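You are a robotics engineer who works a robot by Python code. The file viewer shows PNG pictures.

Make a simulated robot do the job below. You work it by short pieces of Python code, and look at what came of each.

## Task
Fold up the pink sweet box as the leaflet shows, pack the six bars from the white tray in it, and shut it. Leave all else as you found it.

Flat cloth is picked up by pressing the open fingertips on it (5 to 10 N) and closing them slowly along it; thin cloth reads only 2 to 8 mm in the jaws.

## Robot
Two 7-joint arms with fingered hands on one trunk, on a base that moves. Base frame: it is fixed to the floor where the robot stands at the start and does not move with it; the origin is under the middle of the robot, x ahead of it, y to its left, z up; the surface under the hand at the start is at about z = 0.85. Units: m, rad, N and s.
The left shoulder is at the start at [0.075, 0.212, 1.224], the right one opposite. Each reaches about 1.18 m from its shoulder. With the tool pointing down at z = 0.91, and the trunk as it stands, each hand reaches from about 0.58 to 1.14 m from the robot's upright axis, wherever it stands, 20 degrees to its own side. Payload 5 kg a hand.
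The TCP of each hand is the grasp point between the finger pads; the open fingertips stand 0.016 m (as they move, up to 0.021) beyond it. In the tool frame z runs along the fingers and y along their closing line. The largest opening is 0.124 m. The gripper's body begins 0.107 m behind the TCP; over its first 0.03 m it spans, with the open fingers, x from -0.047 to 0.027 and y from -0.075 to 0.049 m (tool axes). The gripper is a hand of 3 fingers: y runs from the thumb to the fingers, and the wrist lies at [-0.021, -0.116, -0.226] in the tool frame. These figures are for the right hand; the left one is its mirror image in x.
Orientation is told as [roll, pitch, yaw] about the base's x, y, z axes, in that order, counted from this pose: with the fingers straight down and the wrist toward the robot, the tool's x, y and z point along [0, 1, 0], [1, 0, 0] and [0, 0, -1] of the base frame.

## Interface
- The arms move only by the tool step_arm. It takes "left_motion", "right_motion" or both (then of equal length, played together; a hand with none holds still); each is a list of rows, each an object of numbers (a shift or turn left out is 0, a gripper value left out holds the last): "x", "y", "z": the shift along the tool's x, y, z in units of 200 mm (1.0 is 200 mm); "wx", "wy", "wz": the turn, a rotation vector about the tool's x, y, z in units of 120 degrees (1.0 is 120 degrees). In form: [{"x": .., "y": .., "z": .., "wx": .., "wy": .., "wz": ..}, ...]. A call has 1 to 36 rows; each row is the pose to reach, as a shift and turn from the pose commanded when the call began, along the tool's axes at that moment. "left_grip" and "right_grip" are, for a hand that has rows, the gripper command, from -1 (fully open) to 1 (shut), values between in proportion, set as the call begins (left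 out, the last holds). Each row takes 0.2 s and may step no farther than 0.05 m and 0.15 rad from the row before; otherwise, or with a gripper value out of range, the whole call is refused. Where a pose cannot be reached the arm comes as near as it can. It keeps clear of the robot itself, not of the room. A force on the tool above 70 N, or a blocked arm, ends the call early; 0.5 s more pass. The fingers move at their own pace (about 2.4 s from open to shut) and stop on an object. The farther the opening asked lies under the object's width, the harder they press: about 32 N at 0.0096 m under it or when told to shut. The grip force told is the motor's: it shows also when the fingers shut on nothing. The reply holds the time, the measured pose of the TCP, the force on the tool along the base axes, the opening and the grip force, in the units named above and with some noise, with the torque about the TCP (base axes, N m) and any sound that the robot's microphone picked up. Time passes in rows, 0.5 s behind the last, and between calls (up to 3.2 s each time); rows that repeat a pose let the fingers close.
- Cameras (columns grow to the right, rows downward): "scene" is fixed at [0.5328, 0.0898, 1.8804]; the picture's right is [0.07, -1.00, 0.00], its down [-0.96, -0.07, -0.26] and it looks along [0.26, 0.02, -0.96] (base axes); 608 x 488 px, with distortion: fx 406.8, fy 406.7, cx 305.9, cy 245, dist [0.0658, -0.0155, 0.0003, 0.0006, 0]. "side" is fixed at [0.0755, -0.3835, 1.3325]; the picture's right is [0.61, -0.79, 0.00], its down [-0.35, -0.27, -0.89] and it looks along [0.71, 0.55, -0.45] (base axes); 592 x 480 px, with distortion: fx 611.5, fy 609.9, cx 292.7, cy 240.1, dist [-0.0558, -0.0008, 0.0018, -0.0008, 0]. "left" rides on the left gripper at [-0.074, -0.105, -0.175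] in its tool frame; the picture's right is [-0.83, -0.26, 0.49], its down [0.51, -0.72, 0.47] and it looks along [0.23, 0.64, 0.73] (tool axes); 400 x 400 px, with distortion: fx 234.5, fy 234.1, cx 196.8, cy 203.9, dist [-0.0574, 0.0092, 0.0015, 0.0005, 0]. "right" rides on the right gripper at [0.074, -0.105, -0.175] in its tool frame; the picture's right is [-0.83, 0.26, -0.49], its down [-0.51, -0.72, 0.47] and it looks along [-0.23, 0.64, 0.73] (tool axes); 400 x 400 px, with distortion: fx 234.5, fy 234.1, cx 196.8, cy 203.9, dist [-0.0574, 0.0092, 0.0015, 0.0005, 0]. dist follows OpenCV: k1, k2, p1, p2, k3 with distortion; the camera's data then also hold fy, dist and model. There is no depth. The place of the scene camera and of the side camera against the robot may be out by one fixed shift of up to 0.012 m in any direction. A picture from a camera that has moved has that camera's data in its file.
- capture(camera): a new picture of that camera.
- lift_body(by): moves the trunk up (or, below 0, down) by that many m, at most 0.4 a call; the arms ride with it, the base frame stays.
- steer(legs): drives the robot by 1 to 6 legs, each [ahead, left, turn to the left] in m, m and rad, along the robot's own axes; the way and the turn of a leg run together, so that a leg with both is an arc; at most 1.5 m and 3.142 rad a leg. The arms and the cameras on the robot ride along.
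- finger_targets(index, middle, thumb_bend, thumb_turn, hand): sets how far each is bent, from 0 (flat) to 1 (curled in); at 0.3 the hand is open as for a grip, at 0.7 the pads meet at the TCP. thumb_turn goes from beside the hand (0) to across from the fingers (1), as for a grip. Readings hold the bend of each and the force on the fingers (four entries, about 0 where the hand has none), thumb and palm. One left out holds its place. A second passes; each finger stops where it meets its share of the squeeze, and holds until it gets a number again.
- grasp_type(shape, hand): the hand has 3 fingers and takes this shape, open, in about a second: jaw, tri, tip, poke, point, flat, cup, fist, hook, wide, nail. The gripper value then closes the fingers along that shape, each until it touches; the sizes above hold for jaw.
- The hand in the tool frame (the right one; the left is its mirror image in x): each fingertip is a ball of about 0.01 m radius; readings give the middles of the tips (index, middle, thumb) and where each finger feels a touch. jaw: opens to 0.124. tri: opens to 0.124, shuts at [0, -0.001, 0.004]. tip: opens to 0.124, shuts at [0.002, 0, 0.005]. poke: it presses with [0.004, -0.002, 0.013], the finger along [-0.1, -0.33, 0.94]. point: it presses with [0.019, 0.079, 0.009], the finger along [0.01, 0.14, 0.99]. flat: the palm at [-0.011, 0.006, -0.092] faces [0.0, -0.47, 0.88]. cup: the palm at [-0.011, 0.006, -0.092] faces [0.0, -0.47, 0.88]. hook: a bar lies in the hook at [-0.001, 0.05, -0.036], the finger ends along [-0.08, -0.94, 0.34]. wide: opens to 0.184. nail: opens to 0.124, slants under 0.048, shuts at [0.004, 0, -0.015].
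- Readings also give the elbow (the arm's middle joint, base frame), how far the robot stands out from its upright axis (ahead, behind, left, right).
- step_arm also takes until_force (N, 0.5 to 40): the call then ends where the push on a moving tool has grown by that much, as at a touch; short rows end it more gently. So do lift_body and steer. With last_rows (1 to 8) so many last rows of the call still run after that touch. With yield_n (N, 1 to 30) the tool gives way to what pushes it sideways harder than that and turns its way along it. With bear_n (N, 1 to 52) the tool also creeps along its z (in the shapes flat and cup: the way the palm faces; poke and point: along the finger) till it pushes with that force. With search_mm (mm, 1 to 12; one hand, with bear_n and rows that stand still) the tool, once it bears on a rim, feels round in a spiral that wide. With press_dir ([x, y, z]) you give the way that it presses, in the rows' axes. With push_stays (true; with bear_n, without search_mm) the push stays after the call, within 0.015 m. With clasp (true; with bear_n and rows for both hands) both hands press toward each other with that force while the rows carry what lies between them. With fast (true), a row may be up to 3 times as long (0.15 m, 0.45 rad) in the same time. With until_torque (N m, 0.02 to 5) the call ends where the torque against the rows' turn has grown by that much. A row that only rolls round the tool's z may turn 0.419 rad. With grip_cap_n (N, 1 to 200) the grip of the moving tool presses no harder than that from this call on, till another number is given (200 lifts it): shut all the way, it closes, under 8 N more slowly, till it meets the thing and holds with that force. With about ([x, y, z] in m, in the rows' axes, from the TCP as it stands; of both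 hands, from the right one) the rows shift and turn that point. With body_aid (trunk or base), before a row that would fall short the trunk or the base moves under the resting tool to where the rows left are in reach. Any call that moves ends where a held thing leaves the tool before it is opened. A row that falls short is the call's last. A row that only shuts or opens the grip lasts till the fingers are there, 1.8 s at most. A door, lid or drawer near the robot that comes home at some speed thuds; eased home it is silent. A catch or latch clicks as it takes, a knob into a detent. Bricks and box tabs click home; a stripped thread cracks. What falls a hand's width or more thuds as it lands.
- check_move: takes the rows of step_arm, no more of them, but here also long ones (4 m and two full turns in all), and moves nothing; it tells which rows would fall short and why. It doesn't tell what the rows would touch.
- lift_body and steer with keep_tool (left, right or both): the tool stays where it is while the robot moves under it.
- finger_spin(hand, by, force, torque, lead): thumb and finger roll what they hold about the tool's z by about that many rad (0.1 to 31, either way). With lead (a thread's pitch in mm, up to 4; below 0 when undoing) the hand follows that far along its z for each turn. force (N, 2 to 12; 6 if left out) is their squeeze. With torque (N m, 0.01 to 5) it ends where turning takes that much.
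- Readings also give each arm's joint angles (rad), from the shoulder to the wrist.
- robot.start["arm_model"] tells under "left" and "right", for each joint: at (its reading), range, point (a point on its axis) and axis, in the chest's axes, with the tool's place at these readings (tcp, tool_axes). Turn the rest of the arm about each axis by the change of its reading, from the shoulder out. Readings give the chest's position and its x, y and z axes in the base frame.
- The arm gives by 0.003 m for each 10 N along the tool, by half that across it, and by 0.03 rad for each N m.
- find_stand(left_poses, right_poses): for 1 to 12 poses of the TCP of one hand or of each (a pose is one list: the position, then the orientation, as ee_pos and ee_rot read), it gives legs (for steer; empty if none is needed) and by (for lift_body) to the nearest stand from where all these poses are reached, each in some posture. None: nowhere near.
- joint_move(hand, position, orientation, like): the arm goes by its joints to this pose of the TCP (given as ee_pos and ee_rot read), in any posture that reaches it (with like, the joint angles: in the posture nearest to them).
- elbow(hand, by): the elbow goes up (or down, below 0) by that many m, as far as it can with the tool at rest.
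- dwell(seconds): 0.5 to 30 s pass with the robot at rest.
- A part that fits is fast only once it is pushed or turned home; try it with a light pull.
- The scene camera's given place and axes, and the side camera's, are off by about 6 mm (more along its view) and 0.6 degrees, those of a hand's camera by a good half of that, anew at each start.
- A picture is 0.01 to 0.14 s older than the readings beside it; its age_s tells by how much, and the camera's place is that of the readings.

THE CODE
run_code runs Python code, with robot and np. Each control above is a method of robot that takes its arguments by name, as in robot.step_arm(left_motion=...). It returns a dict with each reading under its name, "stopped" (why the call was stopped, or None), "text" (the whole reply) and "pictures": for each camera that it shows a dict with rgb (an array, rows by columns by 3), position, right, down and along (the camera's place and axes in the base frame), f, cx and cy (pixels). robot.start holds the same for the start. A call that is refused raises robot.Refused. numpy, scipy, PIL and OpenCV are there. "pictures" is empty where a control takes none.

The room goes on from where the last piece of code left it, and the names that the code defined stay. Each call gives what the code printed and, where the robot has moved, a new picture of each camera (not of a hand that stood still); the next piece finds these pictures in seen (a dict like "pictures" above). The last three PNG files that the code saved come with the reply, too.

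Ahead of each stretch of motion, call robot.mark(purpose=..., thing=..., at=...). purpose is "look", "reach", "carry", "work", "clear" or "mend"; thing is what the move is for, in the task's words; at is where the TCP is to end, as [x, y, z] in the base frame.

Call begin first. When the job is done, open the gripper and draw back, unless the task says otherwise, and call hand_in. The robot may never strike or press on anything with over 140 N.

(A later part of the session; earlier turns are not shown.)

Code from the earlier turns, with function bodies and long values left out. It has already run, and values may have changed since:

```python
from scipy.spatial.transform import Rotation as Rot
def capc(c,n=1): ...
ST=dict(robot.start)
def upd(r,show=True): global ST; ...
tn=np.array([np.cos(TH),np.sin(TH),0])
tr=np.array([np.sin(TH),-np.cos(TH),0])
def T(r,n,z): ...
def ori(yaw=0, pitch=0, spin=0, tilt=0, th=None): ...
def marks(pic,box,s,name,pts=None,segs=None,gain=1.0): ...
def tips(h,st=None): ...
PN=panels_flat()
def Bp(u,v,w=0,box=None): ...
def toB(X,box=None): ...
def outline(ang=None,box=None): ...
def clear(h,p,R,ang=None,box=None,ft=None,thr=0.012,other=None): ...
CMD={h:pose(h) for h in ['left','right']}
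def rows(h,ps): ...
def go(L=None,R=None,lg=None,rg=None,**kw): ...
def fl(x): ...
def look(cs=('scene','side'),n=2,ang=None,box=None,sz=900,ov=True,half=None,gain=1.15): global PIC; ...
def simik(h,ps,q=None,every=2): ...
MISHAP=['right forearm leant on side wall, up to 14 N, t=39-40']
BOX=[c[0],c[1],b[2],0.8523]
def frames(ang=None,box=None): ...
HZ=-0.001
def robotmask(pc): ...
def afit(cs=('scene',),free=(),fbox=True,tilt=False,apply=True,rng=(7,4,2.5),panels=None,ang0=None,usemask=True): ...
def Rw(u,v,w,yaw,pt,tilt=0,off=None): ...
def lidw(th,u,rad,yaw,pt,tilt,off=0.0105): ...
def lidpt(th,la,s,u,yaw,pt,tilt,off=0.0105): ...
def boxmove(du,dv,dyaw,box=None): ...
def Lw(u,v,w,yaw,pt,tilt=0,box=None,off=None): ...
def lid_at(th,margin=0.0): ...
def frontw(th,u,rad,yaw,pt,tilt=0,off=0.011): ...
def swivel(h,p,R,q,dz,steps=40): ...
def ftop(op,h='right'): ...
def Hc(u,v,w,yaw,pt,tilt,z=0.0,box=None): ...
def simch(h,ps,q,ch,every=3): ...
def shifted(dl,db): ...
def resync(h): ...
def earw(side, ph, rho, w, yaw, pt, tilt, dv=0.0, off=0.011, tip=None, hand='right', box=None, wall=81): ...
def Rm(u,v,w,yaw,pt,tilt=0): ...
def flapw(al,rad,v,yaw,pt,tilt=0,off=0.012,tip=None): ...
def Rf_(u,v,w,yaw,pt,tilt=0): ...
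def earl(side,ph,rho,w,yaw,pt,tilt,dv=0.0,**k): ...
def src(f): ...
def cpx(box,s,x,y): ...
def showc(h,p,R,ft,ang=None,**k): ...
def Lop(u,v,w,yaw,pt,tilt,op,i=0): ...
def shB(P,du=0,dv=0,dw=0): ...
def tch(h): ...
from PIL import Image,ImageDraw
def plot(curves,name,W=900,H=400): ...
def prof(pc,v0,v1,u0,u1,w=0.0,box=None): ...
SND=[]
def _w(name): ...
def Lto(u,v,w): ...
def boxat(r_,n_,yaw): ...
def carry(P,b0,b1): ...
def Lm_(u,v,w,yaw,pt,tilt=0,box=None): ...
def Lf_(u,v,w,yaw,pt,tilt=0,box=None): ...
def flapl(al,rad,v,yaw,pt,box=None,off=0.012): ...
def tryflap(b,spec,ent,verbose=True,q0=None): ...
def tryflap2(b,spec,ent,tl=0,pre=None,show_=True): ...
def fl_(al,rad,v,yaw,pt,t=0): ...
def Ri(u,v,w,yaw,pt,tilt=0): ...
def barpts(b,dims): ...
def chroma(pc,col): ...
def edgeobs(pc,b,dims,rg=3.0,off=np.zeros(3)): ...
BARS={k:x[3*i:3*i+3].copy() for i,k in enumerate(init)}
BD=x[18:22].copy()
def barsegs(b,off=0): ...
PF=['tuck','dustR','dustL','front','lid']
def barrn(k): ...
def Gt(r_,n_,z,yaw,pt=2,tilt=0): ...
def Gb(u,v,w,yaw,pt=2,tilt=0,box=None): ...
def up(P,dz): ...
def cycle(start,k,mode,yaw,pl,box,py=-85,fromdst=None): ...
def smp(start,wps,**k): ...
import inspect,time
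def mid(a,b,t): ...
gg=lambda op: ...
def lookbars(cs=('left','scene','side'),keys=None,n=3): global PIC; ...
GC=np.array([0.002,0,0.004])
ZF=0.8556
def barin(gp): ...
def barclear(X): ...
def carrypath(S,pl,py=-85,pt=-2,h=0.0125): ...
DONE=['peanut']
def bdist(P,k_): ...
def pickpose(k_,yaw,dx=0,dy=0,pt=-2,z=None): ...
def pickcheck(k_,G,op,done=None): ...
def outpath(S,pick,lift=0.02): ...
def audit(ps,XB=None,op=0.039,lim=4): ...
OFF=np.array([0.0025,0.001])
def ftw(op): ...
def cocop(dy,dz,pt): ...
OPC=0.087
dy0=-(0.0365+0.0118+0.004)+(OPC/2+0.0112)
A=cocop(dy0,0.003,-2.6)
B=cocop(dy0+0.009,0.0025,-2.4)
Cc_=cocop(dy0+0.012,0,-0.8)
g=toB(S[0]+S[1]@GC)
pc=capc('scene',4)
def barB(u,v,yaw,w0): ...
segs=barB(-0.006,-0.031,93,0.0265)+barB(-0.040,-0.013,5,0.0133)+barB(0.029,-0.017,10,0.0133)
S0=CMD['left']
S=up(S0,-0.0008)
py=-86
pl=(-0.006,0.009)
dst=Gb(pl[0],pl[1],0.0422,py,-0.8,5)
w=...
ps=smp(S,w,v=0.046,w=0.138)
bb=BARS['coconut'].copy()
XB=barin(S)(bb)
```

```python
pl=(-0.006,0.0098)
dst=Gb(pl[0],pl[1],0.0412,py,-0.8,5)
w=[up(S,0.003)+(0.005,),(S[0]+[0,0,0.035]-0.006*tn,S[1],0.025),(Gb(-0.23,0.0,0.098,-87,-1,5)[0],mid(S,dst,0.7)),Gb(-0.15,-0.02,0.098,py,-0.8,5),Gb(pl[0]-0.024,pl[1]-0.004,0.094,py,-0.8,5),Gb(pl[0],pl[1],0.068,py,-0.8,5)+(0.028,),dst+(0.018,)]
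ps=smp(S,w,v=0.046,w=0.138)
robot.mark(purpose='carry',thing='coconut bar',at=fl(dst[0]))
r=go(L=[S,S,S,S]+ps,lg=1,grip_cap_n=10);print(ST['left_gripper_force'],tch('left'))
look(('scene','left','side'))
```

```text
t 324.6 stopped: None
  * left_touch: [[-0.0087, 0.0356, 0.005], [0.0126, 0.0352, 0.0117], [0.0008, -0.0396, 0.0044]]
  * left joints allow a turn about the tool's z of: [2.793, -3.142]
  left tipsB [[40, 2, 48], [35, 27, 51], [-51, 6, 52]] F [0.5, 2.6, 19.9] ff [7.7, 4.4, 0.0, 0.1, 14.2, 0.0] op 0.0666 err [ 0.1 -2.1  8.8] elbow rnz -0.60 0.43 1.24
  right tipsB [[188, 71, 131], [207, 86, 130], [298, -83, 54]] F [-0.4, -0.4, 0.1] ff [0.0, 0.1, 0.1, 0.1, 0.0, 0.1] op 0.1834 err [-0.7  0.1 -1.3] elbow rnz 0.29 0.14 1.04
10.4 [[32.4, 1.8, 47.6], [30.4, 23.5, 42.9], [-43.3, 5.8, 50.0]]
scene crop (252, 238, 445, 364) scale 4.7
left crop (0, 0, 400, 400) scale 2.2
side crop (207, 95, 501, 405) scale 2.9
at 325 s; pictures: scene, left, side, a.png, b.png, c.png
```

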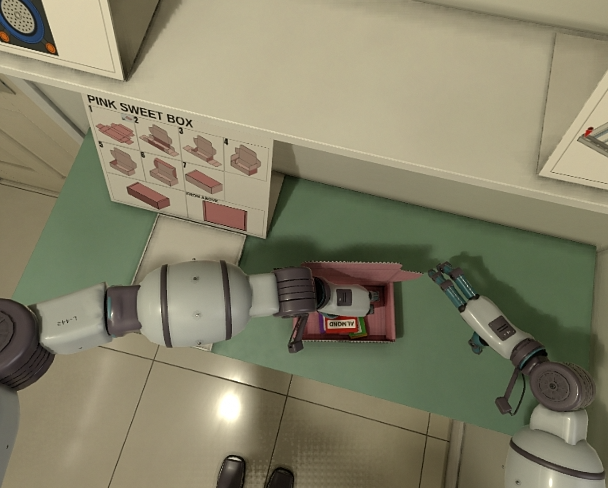

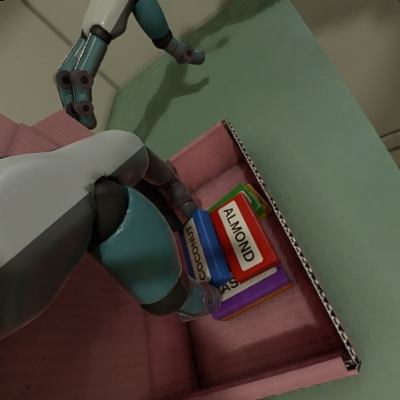

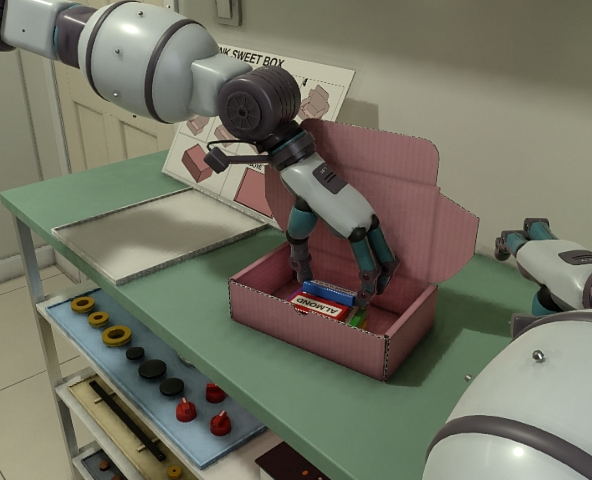

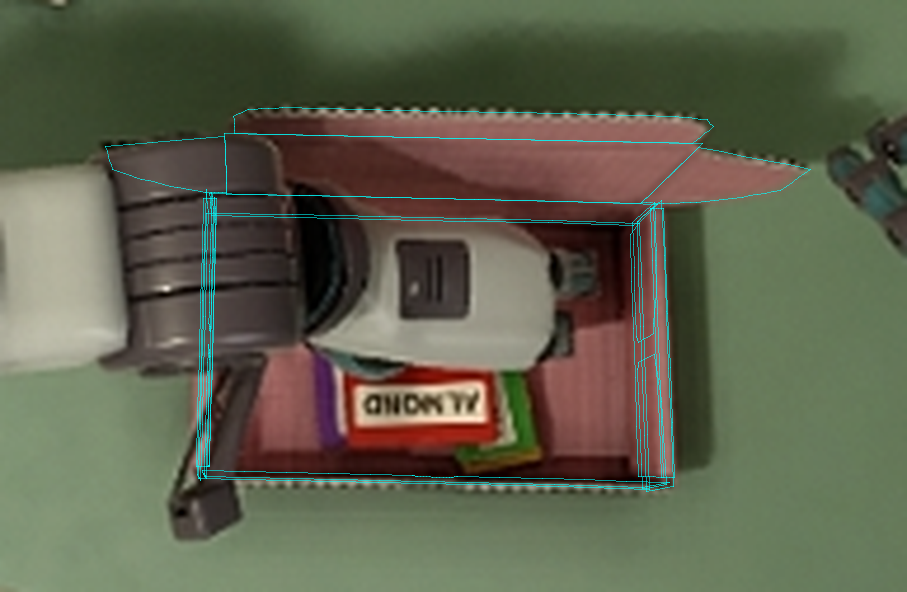

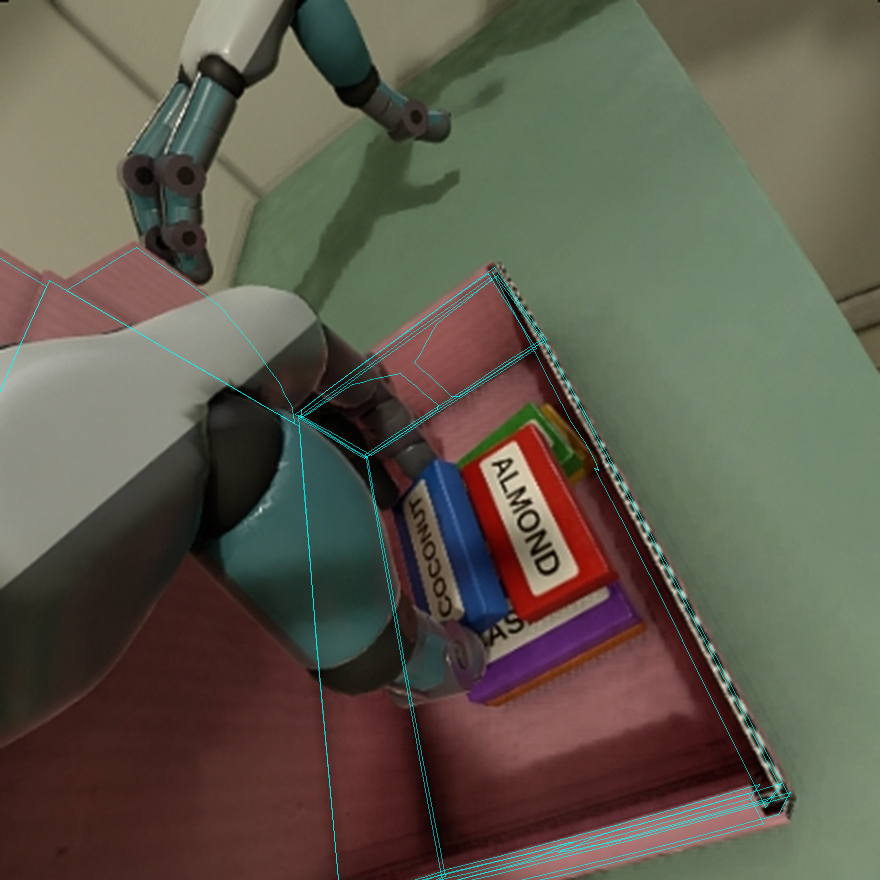

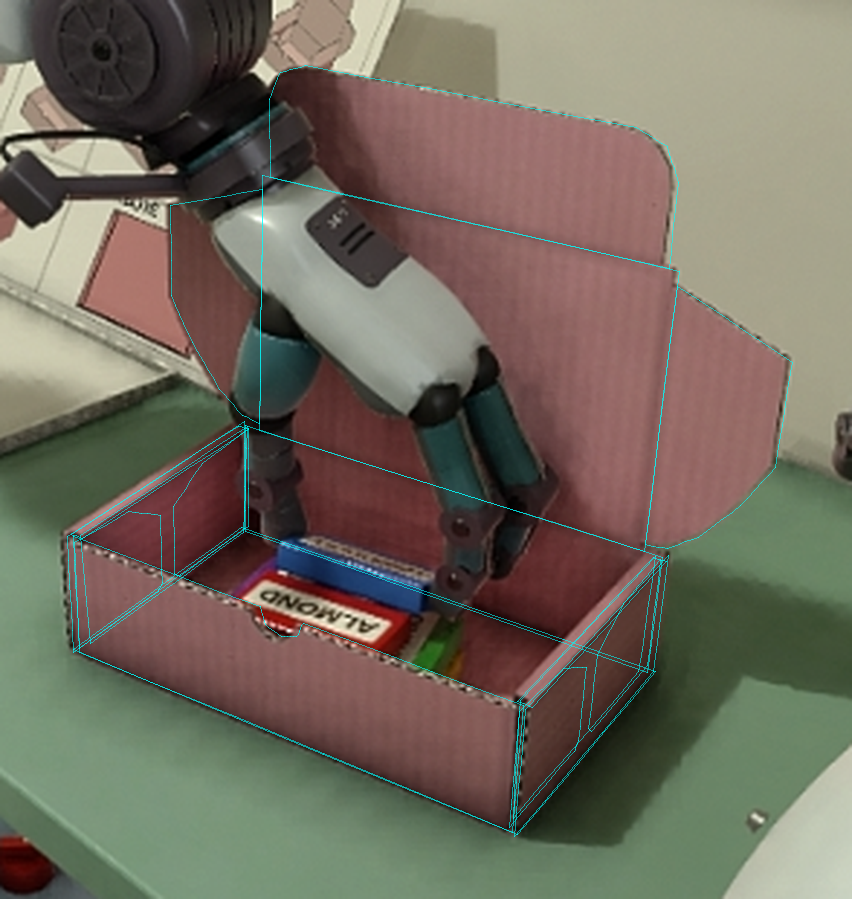

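```python
MISHAP.append('coconut bar came down tilted beside the almond bar, pressed with 20 N')
def barT(u,v,w,yaw,roll,dims=(0.073,0.0385,0.013)):
    Rr=Rot.from_euler('z',yaw,degrees=True).as_matrix()@Rot.from_euler('x',roll,degrees=True).as_matrix()
    P=np.array([[i*dims[0]/2,j*dims[1]/2,k*dims[2]/2] for k in(-1,1) for i,j in((-1,-1),(1,-1),(1,1),(-1,1))])@Rr.T+[u,v,w]
    P=np.array([Bp(*a) for a in P]);return [P[[0,1,2,3,0]],P[[4,5,6,7,4]]]+[P[[i,i+4]] for i in range(4)]
PS=capc('side',6);PLc=capc('left',6)
segs=barT(-0.006,-0.030,0.0335,3,0)+barT(-0.006,0.011,0.038,4,-23)
marks(PS,(280,265,375,330),10,'a.png',gain=1.4)
marks(PLc,(165,175,300,325),6.5,'b.png',gain=1.5)
A_=marks(PS,(280,265,375,330),7,None,gain=1.4,segs=segs);B_=marks(PLc,(165,175,300,325),4.5,None,gain=1.5,segs=segs)
I=Image.new('RGB',(A_.width+B_.width,max(A_.height,B_.height)));I.paste(A_,(0,0));I.paste(B_,(A_.width,0));I.save('c.png')
```

```text
at 325 s; pictures: a.png, b.png, c.png
```

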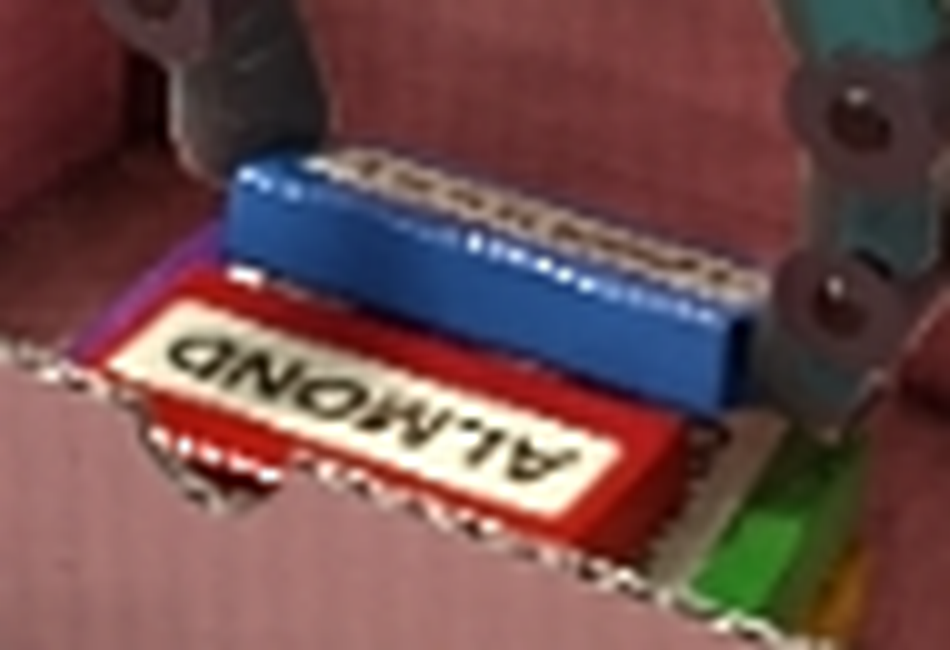

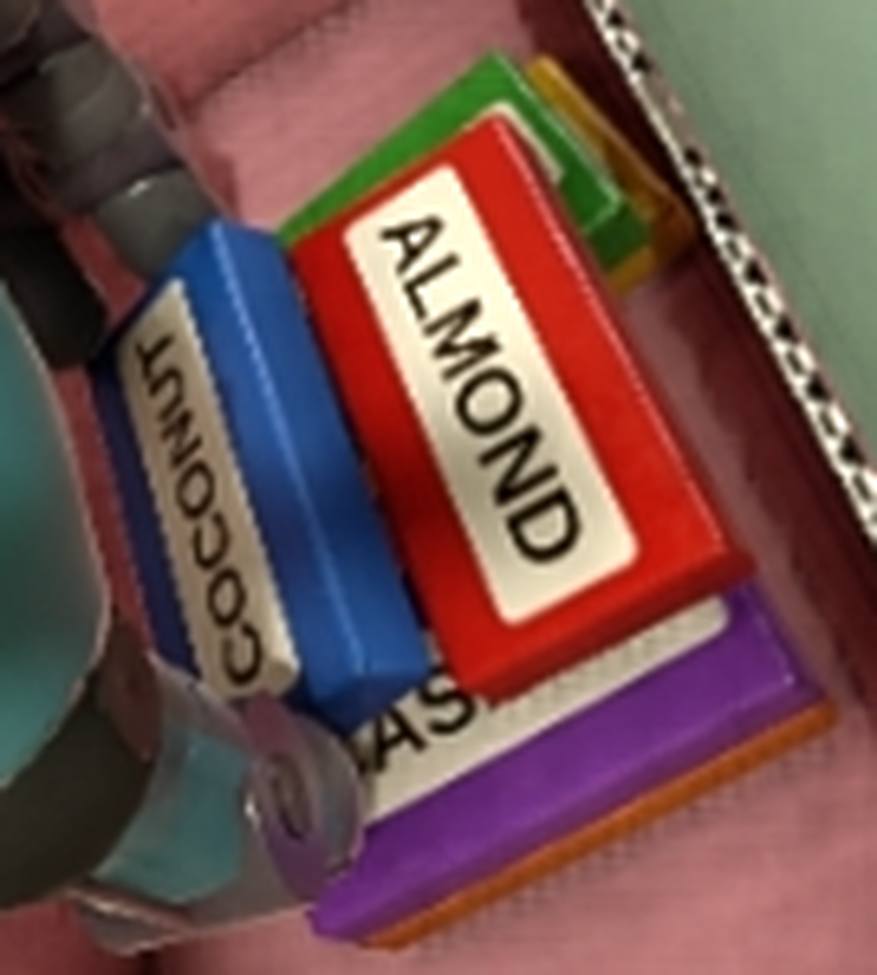

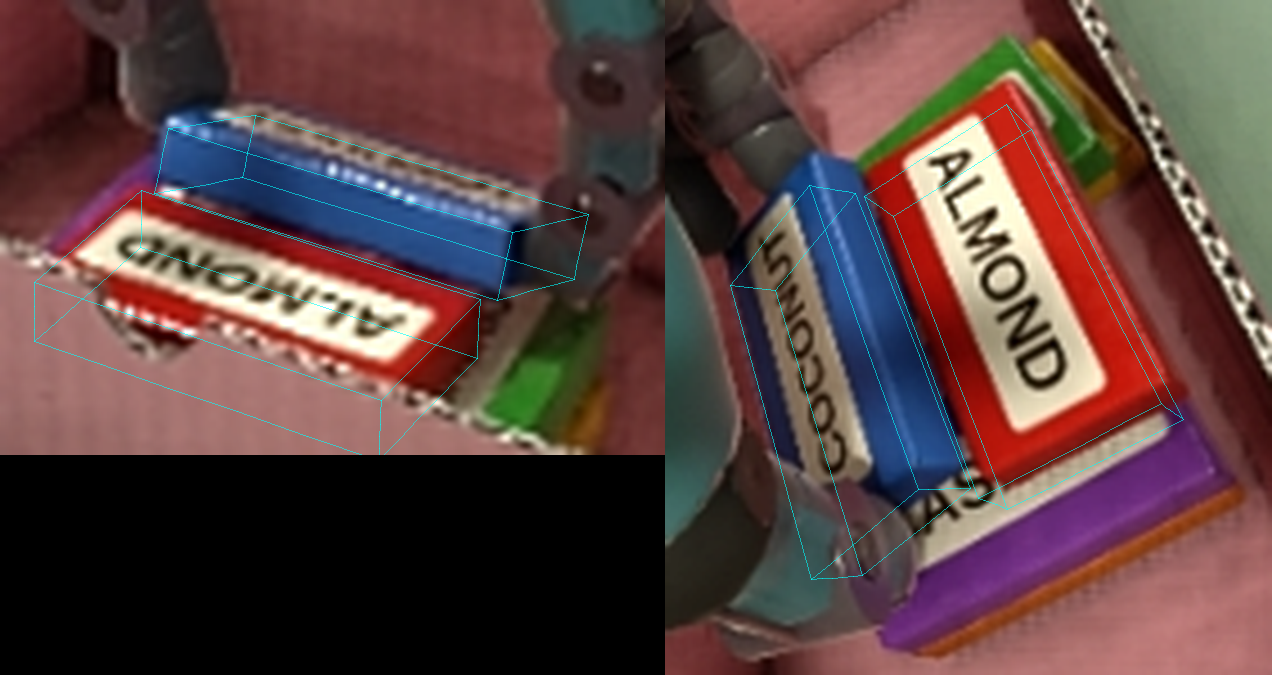

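```python
P1=Gb(-0.006,0.0105,0.0505,-86,-0.8,5);P2=Gb(-0.006,0.0135,0.0505,-84,-0.8,5);P3=Gb(-0.006,0.0135,0.0415,-84,-0.8,5)
print(clear('left',*P3,ft=ftw(0.085),thr=0.02))
robot.mark(purpose='mend',thing='coconut bar',at=fl(P3[0]))
r=robot.step_arm(left_motion=rows('left',[P1,P2]));upd(r,False);CMD['left']=P2;print(r['stopped'],ST['left_force'])
r=go(L=[up(P3,0.006),up(P3,0.003),P3],until_force=7);resync('left');print(tch('left'))
PS=capc('side',4);PLc=capc('left',4)
marks(PS,(280,265,375,330),10,'a.png',gain=1.4)
marks(PLc,(165,175,300,325),6.5,'b.png',gain=1.5)
```

```text
{'flange-tuck': 19.2, 'wrist-tuck': 9.0}
None [-0.5, -0.2, 1.6]
t 327.0 stopped: stopped in row 3 (left hand): the force on the tool changed by as much as was asked; the commanded pose now lies on the row's line, as far along as the tool got
  * left_touch: [[-0.0091, 0.0372, 0.0044], [0.0124, 0.0381, 0.0126], [0.0007, -0.0379, 0.0061]]
  * left joints allow a turn about the tool's z of: [2.793, -2.967]
  * stopped in row 3 (left hand): the force on the tool changed by as much as was asked; the commanded pose now lies on the row's line, as far along as the tool got
  left tipsB [[39, 9, 46], [34, 33, 50], [-51, 11, 50]] F [1.2, 0.2, 2.7] ff [8.4, 2.8, 0.0, 0.1, 9.9, 0.0] op 0.0671 err [0. 0. 0.] elbow rnz -0.60 0.43 1.24
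  right tipsB [[189, 72, 132], [209, 88, 131], [299, -81, 55]] F [0.2, -0.3, -0.5] ff [0.0, 0.0, 0.0, 0.1, 0.0, 0.0] op 0.1834 err [ 0.9 -1.  -0.4] elbow rnz 0.29 0.14 1.04
[[32.5, 8.5, 46.8], [31.0, 30.6, 40.5], [-43.2, 10.5, 47.0]]
at 327 s; pictures: scene, left, side, a.png, b.png
```

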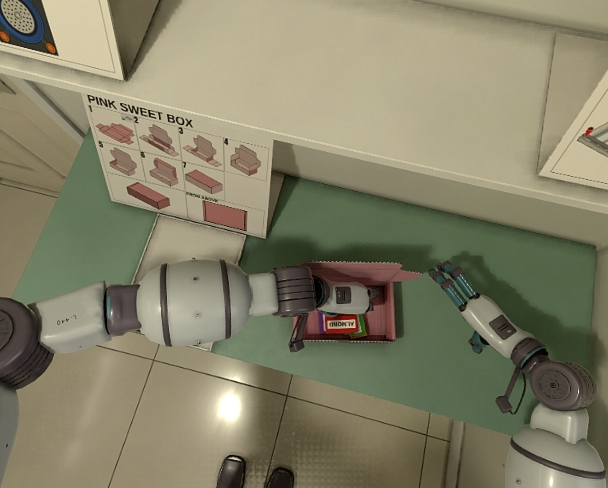

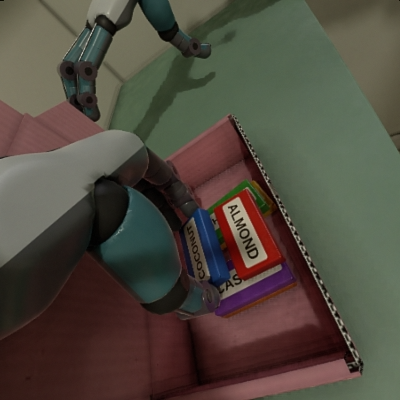

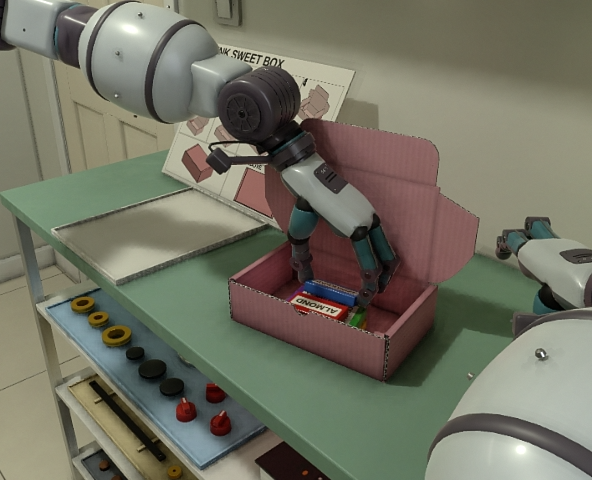

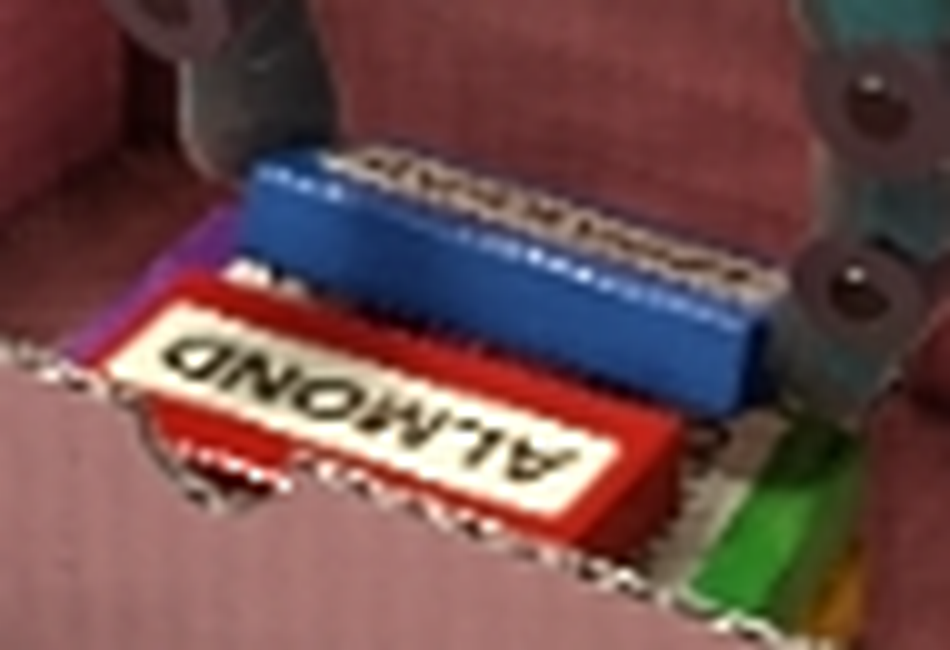

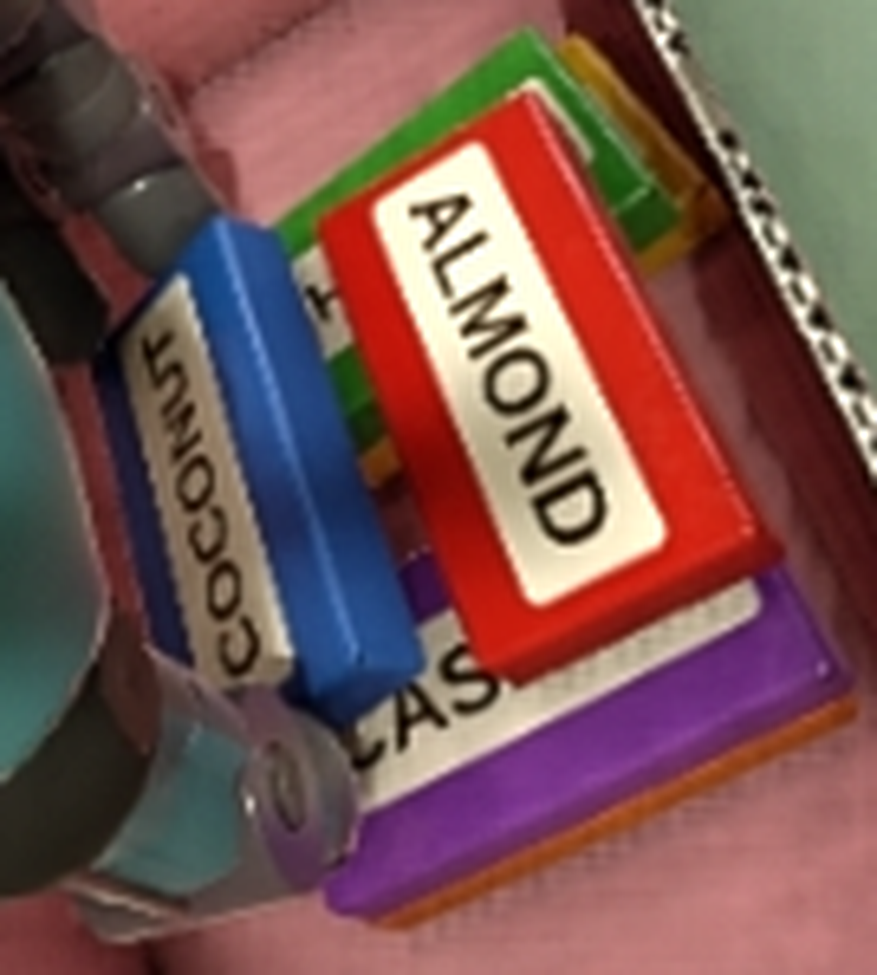

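```python
print(MISHAP)
S=CMD['left']
P1=Gb(-0.008,0.010,0.066,-84,0,5);P2=Gb(-0.02,-0.002,0.092,-82,2,3)
ps=smp(S,[up(S,0.006)+(0.007,),P1+(0.025,),P2+(0.03,)],ease=False);print(len(ps),audit(ps,op=0.086))
robot.mark(purpose='clear',thing='coconut bar',at=fl(P2[0]))
r=go(L=[S]+ps,lg=gg(0.086))
PS=capc('side',4);PLc=capc('left',4)
marks(PS,(225,235,445,385),4.5,'a.png',gain=1.4)
marks(PLc,(140,150,320,330),5,'b.png',gain=1.5)
print(np.round(PN['dustR'][2]*1000,1).tolist(),np.round(PN['tuck'][2]*1000,1).tolist(),np.round(PN['front'][2]*1000,1).tolist())
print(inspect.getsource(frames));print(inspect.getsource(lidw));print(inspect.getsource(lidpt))
```

```text
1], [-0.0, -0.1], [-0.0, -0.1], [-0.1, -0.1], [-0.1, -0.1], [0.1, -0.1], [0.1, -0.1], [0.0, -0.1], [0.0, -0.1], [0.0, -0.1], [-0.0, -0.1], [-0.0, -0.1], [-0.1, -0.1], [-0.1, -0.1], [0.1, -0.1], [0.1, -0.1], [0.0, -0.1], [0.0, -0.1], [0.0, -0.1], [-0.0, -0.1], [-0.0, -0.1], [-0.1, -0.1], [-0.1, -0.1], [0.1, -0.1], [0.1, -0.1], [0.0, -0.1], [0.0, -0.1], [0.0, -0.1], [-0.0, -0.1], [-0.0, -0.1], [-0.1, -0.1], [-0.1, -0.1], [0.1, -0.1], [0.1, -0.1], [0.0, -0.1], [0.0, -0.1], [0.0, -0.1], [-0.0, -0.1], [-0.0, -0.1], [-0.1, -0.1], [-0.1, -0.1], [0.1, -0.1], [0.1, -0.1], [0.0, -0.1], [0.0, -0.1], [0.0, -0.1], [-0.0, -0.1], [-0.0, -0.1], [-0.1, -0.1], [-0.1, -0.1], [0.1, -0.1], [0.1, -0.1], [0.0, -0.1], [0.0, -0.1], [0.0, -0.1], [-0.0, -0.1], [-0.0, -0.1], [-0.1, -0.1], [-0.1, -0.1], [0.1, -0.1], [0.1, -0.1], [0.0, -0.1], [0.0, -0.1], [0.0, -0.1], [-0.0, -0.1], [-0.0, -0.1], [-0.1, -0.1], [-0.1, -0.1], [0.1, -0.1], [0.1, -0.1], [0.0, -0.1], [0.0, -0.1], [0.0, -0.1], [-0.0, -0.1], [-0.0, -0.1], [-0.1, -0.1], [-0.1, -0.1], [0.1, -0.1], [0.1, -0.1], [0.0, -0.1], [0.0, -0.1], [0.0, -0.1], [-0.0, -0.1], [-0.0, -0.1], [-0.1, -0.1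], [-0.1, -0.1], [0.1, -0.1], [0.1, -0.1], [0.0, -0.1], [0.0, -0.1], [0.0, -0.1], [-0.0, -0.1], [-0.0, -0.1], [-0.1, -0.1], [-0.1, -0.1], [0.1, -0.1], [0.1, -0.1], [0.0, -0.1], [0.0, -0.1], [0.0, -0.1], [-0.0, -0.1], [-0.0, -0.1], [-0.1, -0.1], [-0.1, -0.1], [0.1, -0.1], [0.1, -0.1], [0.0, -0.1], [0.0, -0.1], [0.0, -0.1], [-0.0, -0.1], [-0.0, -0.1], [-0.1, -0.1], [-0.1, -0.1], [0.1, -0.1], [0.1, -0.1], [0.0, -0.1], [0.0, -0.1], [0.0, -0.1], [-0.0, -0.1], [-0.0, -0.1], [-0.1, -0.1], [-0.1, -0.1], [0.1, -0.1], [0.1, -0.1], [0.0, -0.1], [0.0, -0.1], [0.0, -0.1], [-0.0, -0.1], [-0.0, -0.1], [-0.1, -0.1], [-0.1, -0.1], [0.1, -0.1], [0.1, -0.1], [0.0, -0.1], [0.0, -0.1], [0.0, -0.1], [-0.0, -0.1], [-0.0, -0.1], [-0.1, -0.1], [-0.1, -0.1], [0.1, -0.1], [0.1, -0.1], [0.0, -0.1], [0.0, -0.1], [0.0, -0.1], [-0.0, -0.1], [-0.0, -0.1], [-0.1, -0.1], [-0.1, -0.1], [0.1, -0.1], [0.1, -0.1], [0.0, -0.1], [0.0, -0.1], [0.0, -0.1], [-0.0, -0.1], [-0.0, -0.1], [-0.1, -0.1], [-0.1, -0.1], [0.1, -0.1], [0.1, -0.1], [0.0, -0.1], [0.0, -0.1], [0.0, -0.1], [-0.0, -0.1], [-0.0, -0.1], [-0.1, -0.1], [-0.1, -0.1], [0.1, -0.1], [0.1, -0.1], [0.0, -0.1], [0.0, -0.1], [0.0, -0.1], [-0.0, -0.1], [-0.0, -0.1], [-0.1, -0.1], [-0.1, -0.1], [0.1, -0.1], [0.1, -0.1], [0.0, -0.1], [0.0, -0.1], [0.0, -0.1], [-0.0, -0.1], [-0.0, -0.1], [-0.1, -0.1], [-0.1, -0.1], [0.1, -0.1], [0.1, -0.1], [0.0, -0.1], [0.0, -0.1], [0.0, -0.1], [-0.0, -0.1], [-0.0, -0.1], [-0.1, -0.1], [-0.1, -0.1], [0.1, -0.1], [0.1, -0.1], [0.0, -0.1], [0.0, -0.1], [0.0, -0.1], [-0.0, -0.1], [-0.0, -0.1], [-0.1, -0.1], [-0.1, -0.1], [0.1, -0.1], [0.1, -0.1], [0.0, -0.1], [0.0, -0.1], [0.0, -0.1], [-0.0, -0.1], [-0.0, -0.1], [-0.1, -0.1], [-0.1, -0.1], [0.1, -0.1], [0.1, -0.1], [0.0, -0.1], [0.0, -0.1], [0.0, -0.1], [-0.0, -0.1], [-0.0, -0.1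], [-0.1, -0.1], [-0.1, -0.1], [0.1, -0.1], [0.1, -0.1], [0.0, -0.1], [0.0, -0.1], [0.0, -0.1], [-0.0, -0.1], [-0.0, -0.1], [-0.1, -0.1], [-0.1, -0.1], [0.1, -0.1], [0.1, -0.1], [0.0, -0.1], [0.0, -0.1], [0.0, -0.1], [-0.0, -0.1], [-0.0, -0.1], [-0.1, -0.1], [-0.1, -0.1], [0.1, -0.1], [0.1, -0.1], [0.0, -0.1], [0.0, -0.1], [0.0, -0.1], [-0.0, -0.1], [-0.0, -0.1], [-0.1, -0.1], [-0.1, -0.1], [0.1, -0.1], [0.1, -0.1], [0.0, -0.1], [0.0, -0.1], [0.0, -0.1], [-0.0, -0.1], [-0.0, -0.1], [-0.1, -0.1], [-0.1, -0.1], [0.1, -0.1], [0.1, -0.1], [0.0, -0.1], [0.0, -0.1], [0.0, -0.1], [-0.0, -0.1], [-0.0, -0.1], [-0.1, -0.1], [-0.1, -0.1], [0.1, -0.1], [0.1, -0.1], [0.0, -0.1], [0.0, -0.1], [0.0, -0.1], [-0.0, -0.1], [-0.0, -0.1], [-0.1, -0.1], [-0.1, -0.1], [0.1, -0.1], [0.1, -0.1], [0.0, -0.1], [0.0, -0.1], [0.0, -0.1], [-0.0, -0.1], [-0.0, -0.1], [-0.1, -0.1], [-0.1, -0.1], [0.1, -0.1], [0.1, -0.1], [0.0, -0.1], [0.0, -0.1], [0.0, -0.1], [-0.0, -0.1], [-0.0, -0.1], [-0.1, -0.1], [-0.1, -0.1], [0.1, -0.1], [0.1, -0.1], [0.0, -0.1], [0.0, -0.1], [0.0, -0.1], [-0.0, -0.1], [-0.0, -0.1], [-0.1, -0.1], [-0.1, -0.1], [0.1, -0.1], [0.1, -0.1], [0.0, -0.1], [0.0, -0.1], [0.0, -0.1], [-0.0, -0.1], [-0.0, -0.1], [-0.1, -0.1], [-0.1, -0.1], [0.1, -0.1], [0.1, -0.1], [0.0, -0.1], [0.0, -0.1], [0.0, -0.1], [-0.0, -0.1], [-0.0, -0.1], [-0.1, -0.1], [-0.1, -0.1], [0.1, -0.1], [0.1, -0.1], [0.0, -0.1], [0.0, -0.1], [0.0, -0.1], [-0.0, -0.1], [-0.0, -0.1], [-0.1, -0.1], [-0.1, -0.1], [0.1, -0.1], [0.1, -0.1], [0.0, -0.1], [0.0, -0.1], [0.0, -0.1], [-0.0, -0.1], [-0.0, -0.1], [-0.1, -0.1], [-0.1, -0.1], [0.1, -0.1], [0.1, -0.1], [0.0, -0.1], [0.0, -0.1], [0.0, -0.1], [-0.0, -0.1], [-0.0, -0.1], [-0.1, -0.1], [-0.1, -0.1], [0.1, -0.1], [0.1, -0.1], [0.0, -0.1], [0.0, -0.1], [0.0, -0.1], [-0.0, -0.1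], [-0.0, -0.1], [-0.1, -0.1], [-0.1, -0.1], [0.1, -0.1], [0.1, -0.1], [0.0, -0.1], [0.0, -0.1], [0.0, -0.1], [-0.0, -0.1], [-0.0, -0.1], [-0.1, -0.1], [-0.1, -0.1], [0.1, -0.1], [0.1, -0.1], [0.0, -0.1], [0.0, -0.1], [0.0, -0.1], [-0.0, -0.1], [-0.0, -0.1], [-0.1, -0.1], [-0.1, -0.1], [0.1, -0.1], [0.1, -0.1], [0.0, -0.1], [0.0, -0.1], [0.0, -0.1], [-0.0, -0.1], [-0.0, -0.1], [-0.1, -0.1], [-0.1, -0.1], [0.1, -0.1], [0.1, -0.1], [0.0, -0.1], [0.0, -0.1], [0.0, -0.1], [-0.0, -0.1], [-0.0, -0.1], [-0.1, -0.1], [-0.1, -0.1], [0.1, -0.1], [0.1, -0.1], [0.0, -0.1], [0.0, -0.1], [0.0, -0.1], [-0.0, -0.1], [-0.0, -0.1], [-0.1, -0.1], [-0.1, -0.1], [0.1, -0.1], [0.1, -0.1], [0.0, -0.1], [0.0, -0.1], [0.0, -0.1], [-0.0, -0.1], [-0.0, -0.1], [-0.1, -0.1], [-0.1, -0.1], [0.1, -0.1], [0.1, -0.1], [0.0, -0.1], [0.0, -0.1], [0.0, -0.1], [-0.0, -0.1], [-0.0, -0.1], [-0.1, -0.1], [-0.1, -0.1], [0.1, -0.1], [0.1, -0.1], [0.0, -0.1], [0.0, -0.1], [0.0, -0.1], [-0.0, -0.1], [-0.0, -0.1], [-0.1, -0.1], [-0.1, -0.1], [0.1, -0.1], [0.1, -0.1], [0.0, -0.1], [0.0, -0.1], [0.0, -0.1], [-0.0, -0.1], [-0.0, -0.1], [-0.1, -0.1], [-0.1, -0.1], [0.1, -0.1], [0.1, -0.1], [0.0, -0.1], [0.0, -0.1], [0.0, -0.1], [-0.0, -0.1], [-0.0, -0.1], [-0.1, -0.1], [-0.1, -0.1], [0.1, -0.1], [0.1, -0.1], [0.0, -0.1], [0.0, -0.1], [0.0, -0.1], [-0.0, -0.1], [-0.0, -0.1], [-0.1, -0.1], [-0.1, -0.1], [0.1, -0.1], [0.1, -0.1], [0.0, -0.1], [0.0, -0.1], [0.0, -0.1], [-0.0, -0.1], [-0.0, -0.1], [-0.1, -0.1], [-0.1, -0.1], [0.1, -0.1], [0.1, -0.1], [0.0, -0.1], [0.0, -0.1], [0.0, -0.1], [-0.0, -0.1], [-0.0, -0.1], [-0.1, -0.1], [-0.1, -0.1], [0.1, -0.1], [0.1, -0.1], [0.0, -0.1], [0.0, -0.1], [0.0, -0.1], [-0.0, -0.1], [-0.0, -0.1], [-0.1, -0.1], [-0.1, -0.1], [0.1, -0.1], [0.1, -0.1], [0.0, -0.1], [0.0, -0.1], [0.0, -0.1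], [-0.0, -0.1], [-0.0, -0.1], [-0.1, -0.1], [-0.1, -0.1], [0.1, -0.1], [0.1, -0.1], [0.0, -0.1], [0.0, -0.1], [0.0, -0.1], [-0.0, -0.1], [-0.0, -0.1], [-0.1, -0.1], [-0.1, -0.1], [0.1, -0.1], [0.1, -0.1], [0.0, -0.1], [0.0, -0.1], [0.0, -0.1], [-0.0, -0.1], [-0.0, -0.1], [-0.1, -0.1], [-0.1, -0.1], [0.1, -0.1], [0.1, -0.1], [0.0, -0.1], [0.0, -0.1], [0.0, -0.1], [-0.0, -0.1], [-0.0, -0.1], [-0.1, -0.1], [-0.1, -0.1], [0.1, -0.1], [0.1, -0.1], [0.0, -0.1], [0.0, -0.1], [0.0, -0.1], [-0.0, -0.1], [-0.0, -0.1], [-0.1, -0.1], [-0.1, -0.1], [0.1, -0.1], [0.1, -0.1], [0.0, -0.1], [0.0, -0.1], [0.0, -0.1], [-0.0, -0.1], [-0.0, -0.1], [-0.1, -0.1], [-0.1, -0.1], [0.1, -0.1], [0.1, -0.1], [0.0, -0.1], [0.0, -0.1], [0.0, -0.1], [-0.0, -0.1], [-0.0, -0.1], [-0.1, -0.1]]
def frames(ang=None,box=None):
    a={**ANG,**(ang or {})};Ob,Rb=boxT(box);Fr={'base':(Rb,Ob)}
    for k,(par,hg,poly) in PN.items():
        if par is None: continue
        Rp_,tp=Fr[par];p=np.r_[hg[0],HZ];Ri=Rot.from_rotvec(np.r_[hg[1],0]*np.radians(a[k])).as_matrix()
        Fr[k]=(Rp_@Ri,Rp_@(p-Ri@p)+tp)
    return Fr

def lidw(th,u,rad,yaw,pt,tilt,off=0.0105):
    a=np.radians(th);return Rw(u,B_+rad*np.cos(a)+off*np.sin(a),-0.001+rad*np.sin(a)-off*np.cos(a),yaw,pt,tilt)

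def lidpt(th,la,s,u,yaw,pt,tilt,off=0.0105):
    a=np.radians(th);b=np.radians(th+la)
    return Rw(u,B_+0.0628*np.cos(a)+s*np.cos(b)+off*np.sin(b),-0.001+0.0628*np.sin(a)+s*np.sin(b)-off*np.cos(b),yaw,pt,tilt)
at 329 s; pictures: scene, left, side, a.png, b.png
```

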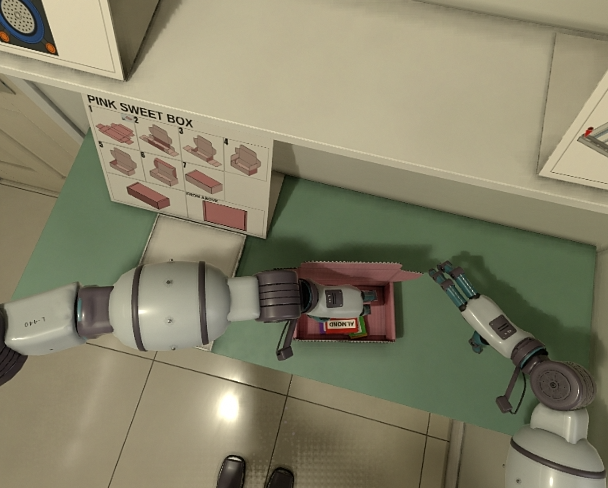

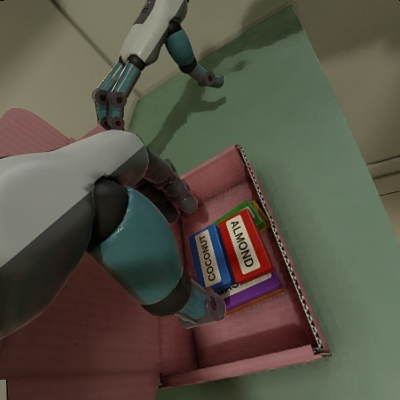

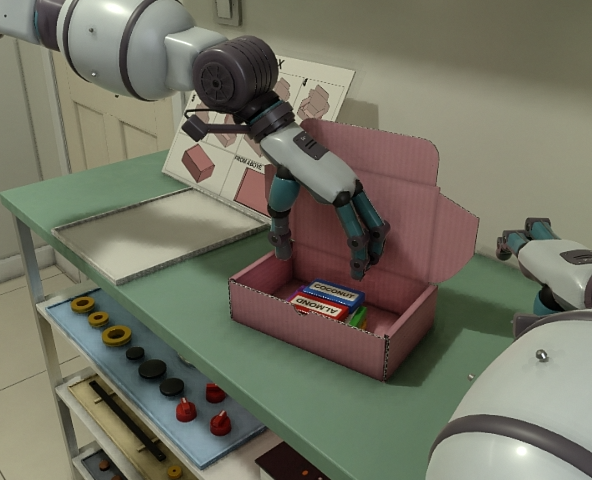

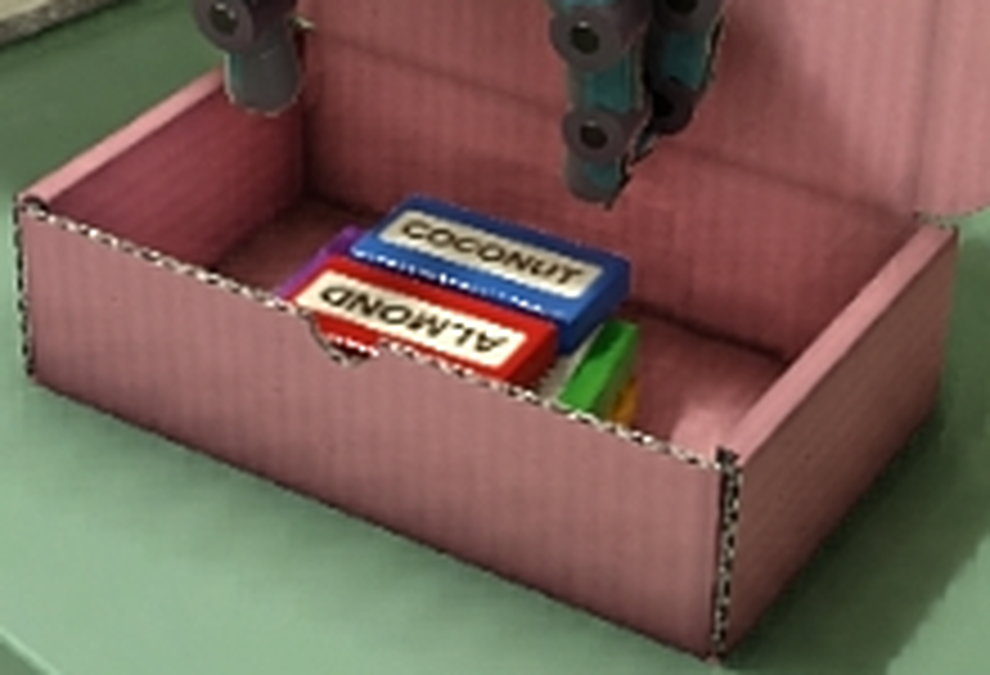

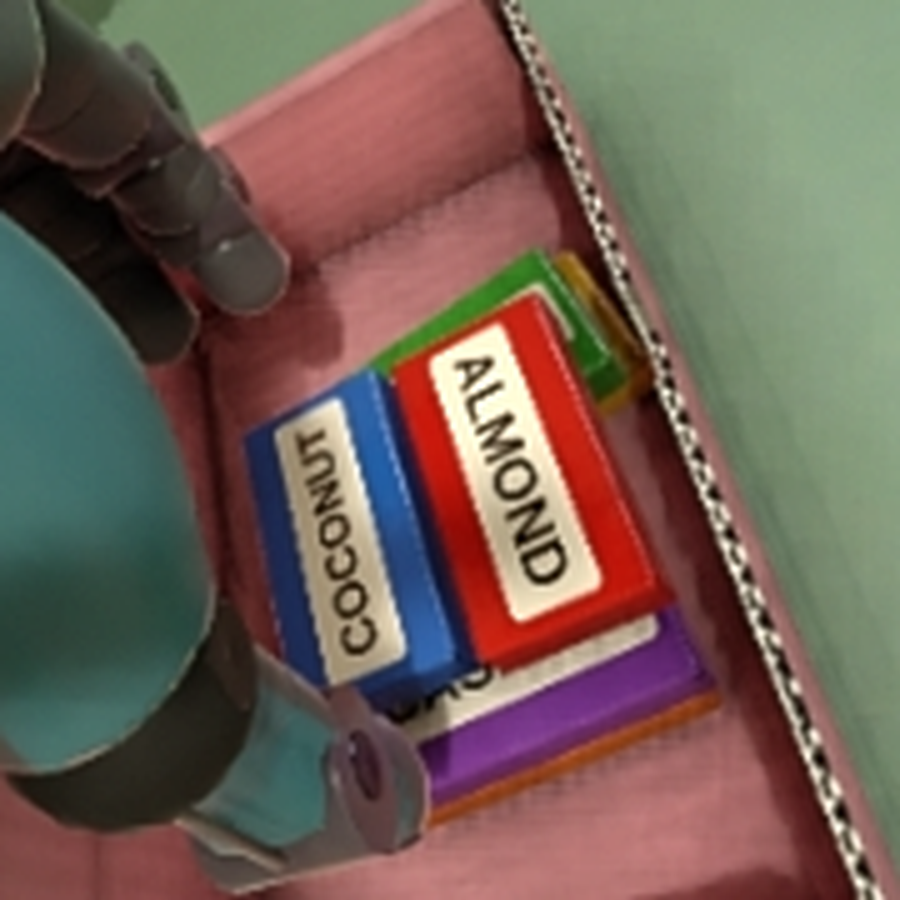

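```python
DONE.append('coconut')
print(MISHAP); print(ST['clock'],ST['left_opening'],SND)
for k_ in('dustR','tuck','front','lid'): print(k_,np.round(np.array(PN[k_][2])*1000,1).tolist(),np.round(np.array(PN[k_][1])*1000,1).tolist())
print(HZ)
look(('scene','side','right'))
afit(('scene','side','right'),free=('lid','dustR','dustL','tuck'),rng=(3,2),panels=PF,usemask=False)
pc=capc('left',4);marks(pc,(70,0,250,160),5.5,'c.png',gain=1.5)
pc=capc('scene',4);marks(pc,(385,240,530,390),6.5,'a.png',gain=1.3,pts=tips('right'))
pc=capc('side',4);marks(pc,(430,170,592,330),6,'b.png',gain=1.3,pts=tips('right'))
```

```text
['right forearm leant on side wall, up to 14 N, t=39-40', 'back wall met its stop at ~140 deg with a 22 N push; lid crease got bent to 40 deg early', 'right thumb rode on the top edge of the front right ear (16 N) on the first try', 'right fingertip touched the table edge with ~7 N while going under the right flap', 'left thumb joint pushed the front-left corner with 8 N (box shifted 3 mm)', 'coconut bar came down tilted beside the almond bar, pressed with 20 N']
329.4 0.0874 []
dustR [[105.3, 136.0], [116.0, 138.0], [130.0, 149.0], [147.0, 171.0], [159.6, 194.0], [159.6, 242.5], [105.3, 261.5]] [[105.3, 0.0], [0.0, -1000.0]]
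tuck [[-101.0, 268.3], [101.0, 268.3], [101.0, 307.0], [95.0, 321.0], [81.0, 326.5], [-81.0, 326.5], [-95.0, 321.0], [-101.0, 307.0]] [[0.0, 268.3], [1000.0, 0.0]]
front [[-114.0, -69.7], [114.0, -69.7], [114.0, -133.0], [11.0, -133.0], [8.0, -125.0], [0.0, -122.0], [-8.0, -125.0], [-11.0, -133.0], [-114.0, -133.0]] [[0.0, -69.7], [-1000.0, 0.0]]
lid [[-105.3, 132.5], [105.3, 132.5], [105.3, 268.3], [-105.3, 268.3]] [[0.0, 132.5], [1000.0, 0.0]]
-0.001
scene crop (252, 238, 445, 364) scale 4.7
side crop (207, 95, 501, 405) scale 2.9
right crop (0, 0, 400, 400) scale 2.2
box r -0.1021 n 0.6441 yaw 12.9 [0.8523] {'lid': -0.5, 'dustR': 4.6, 'dustL': -3.1, 'tuck': 2.5} n 235 med res 0.46 {'sc.tuck': 29, 'sc.dustR': 17, 'sc.dustL': 3, 'sc.lid': 1, 'si.tuck': 36, 'si.dustR': 22, 'si.dustL': 4, 'si.lid': 2, 'ri.tuck': 8, 'ri.dustR': 22, 'ri.dustL': 12, 'ri.lid': 2}
at 329 s; pictures: c.png, a.png, b.png
```

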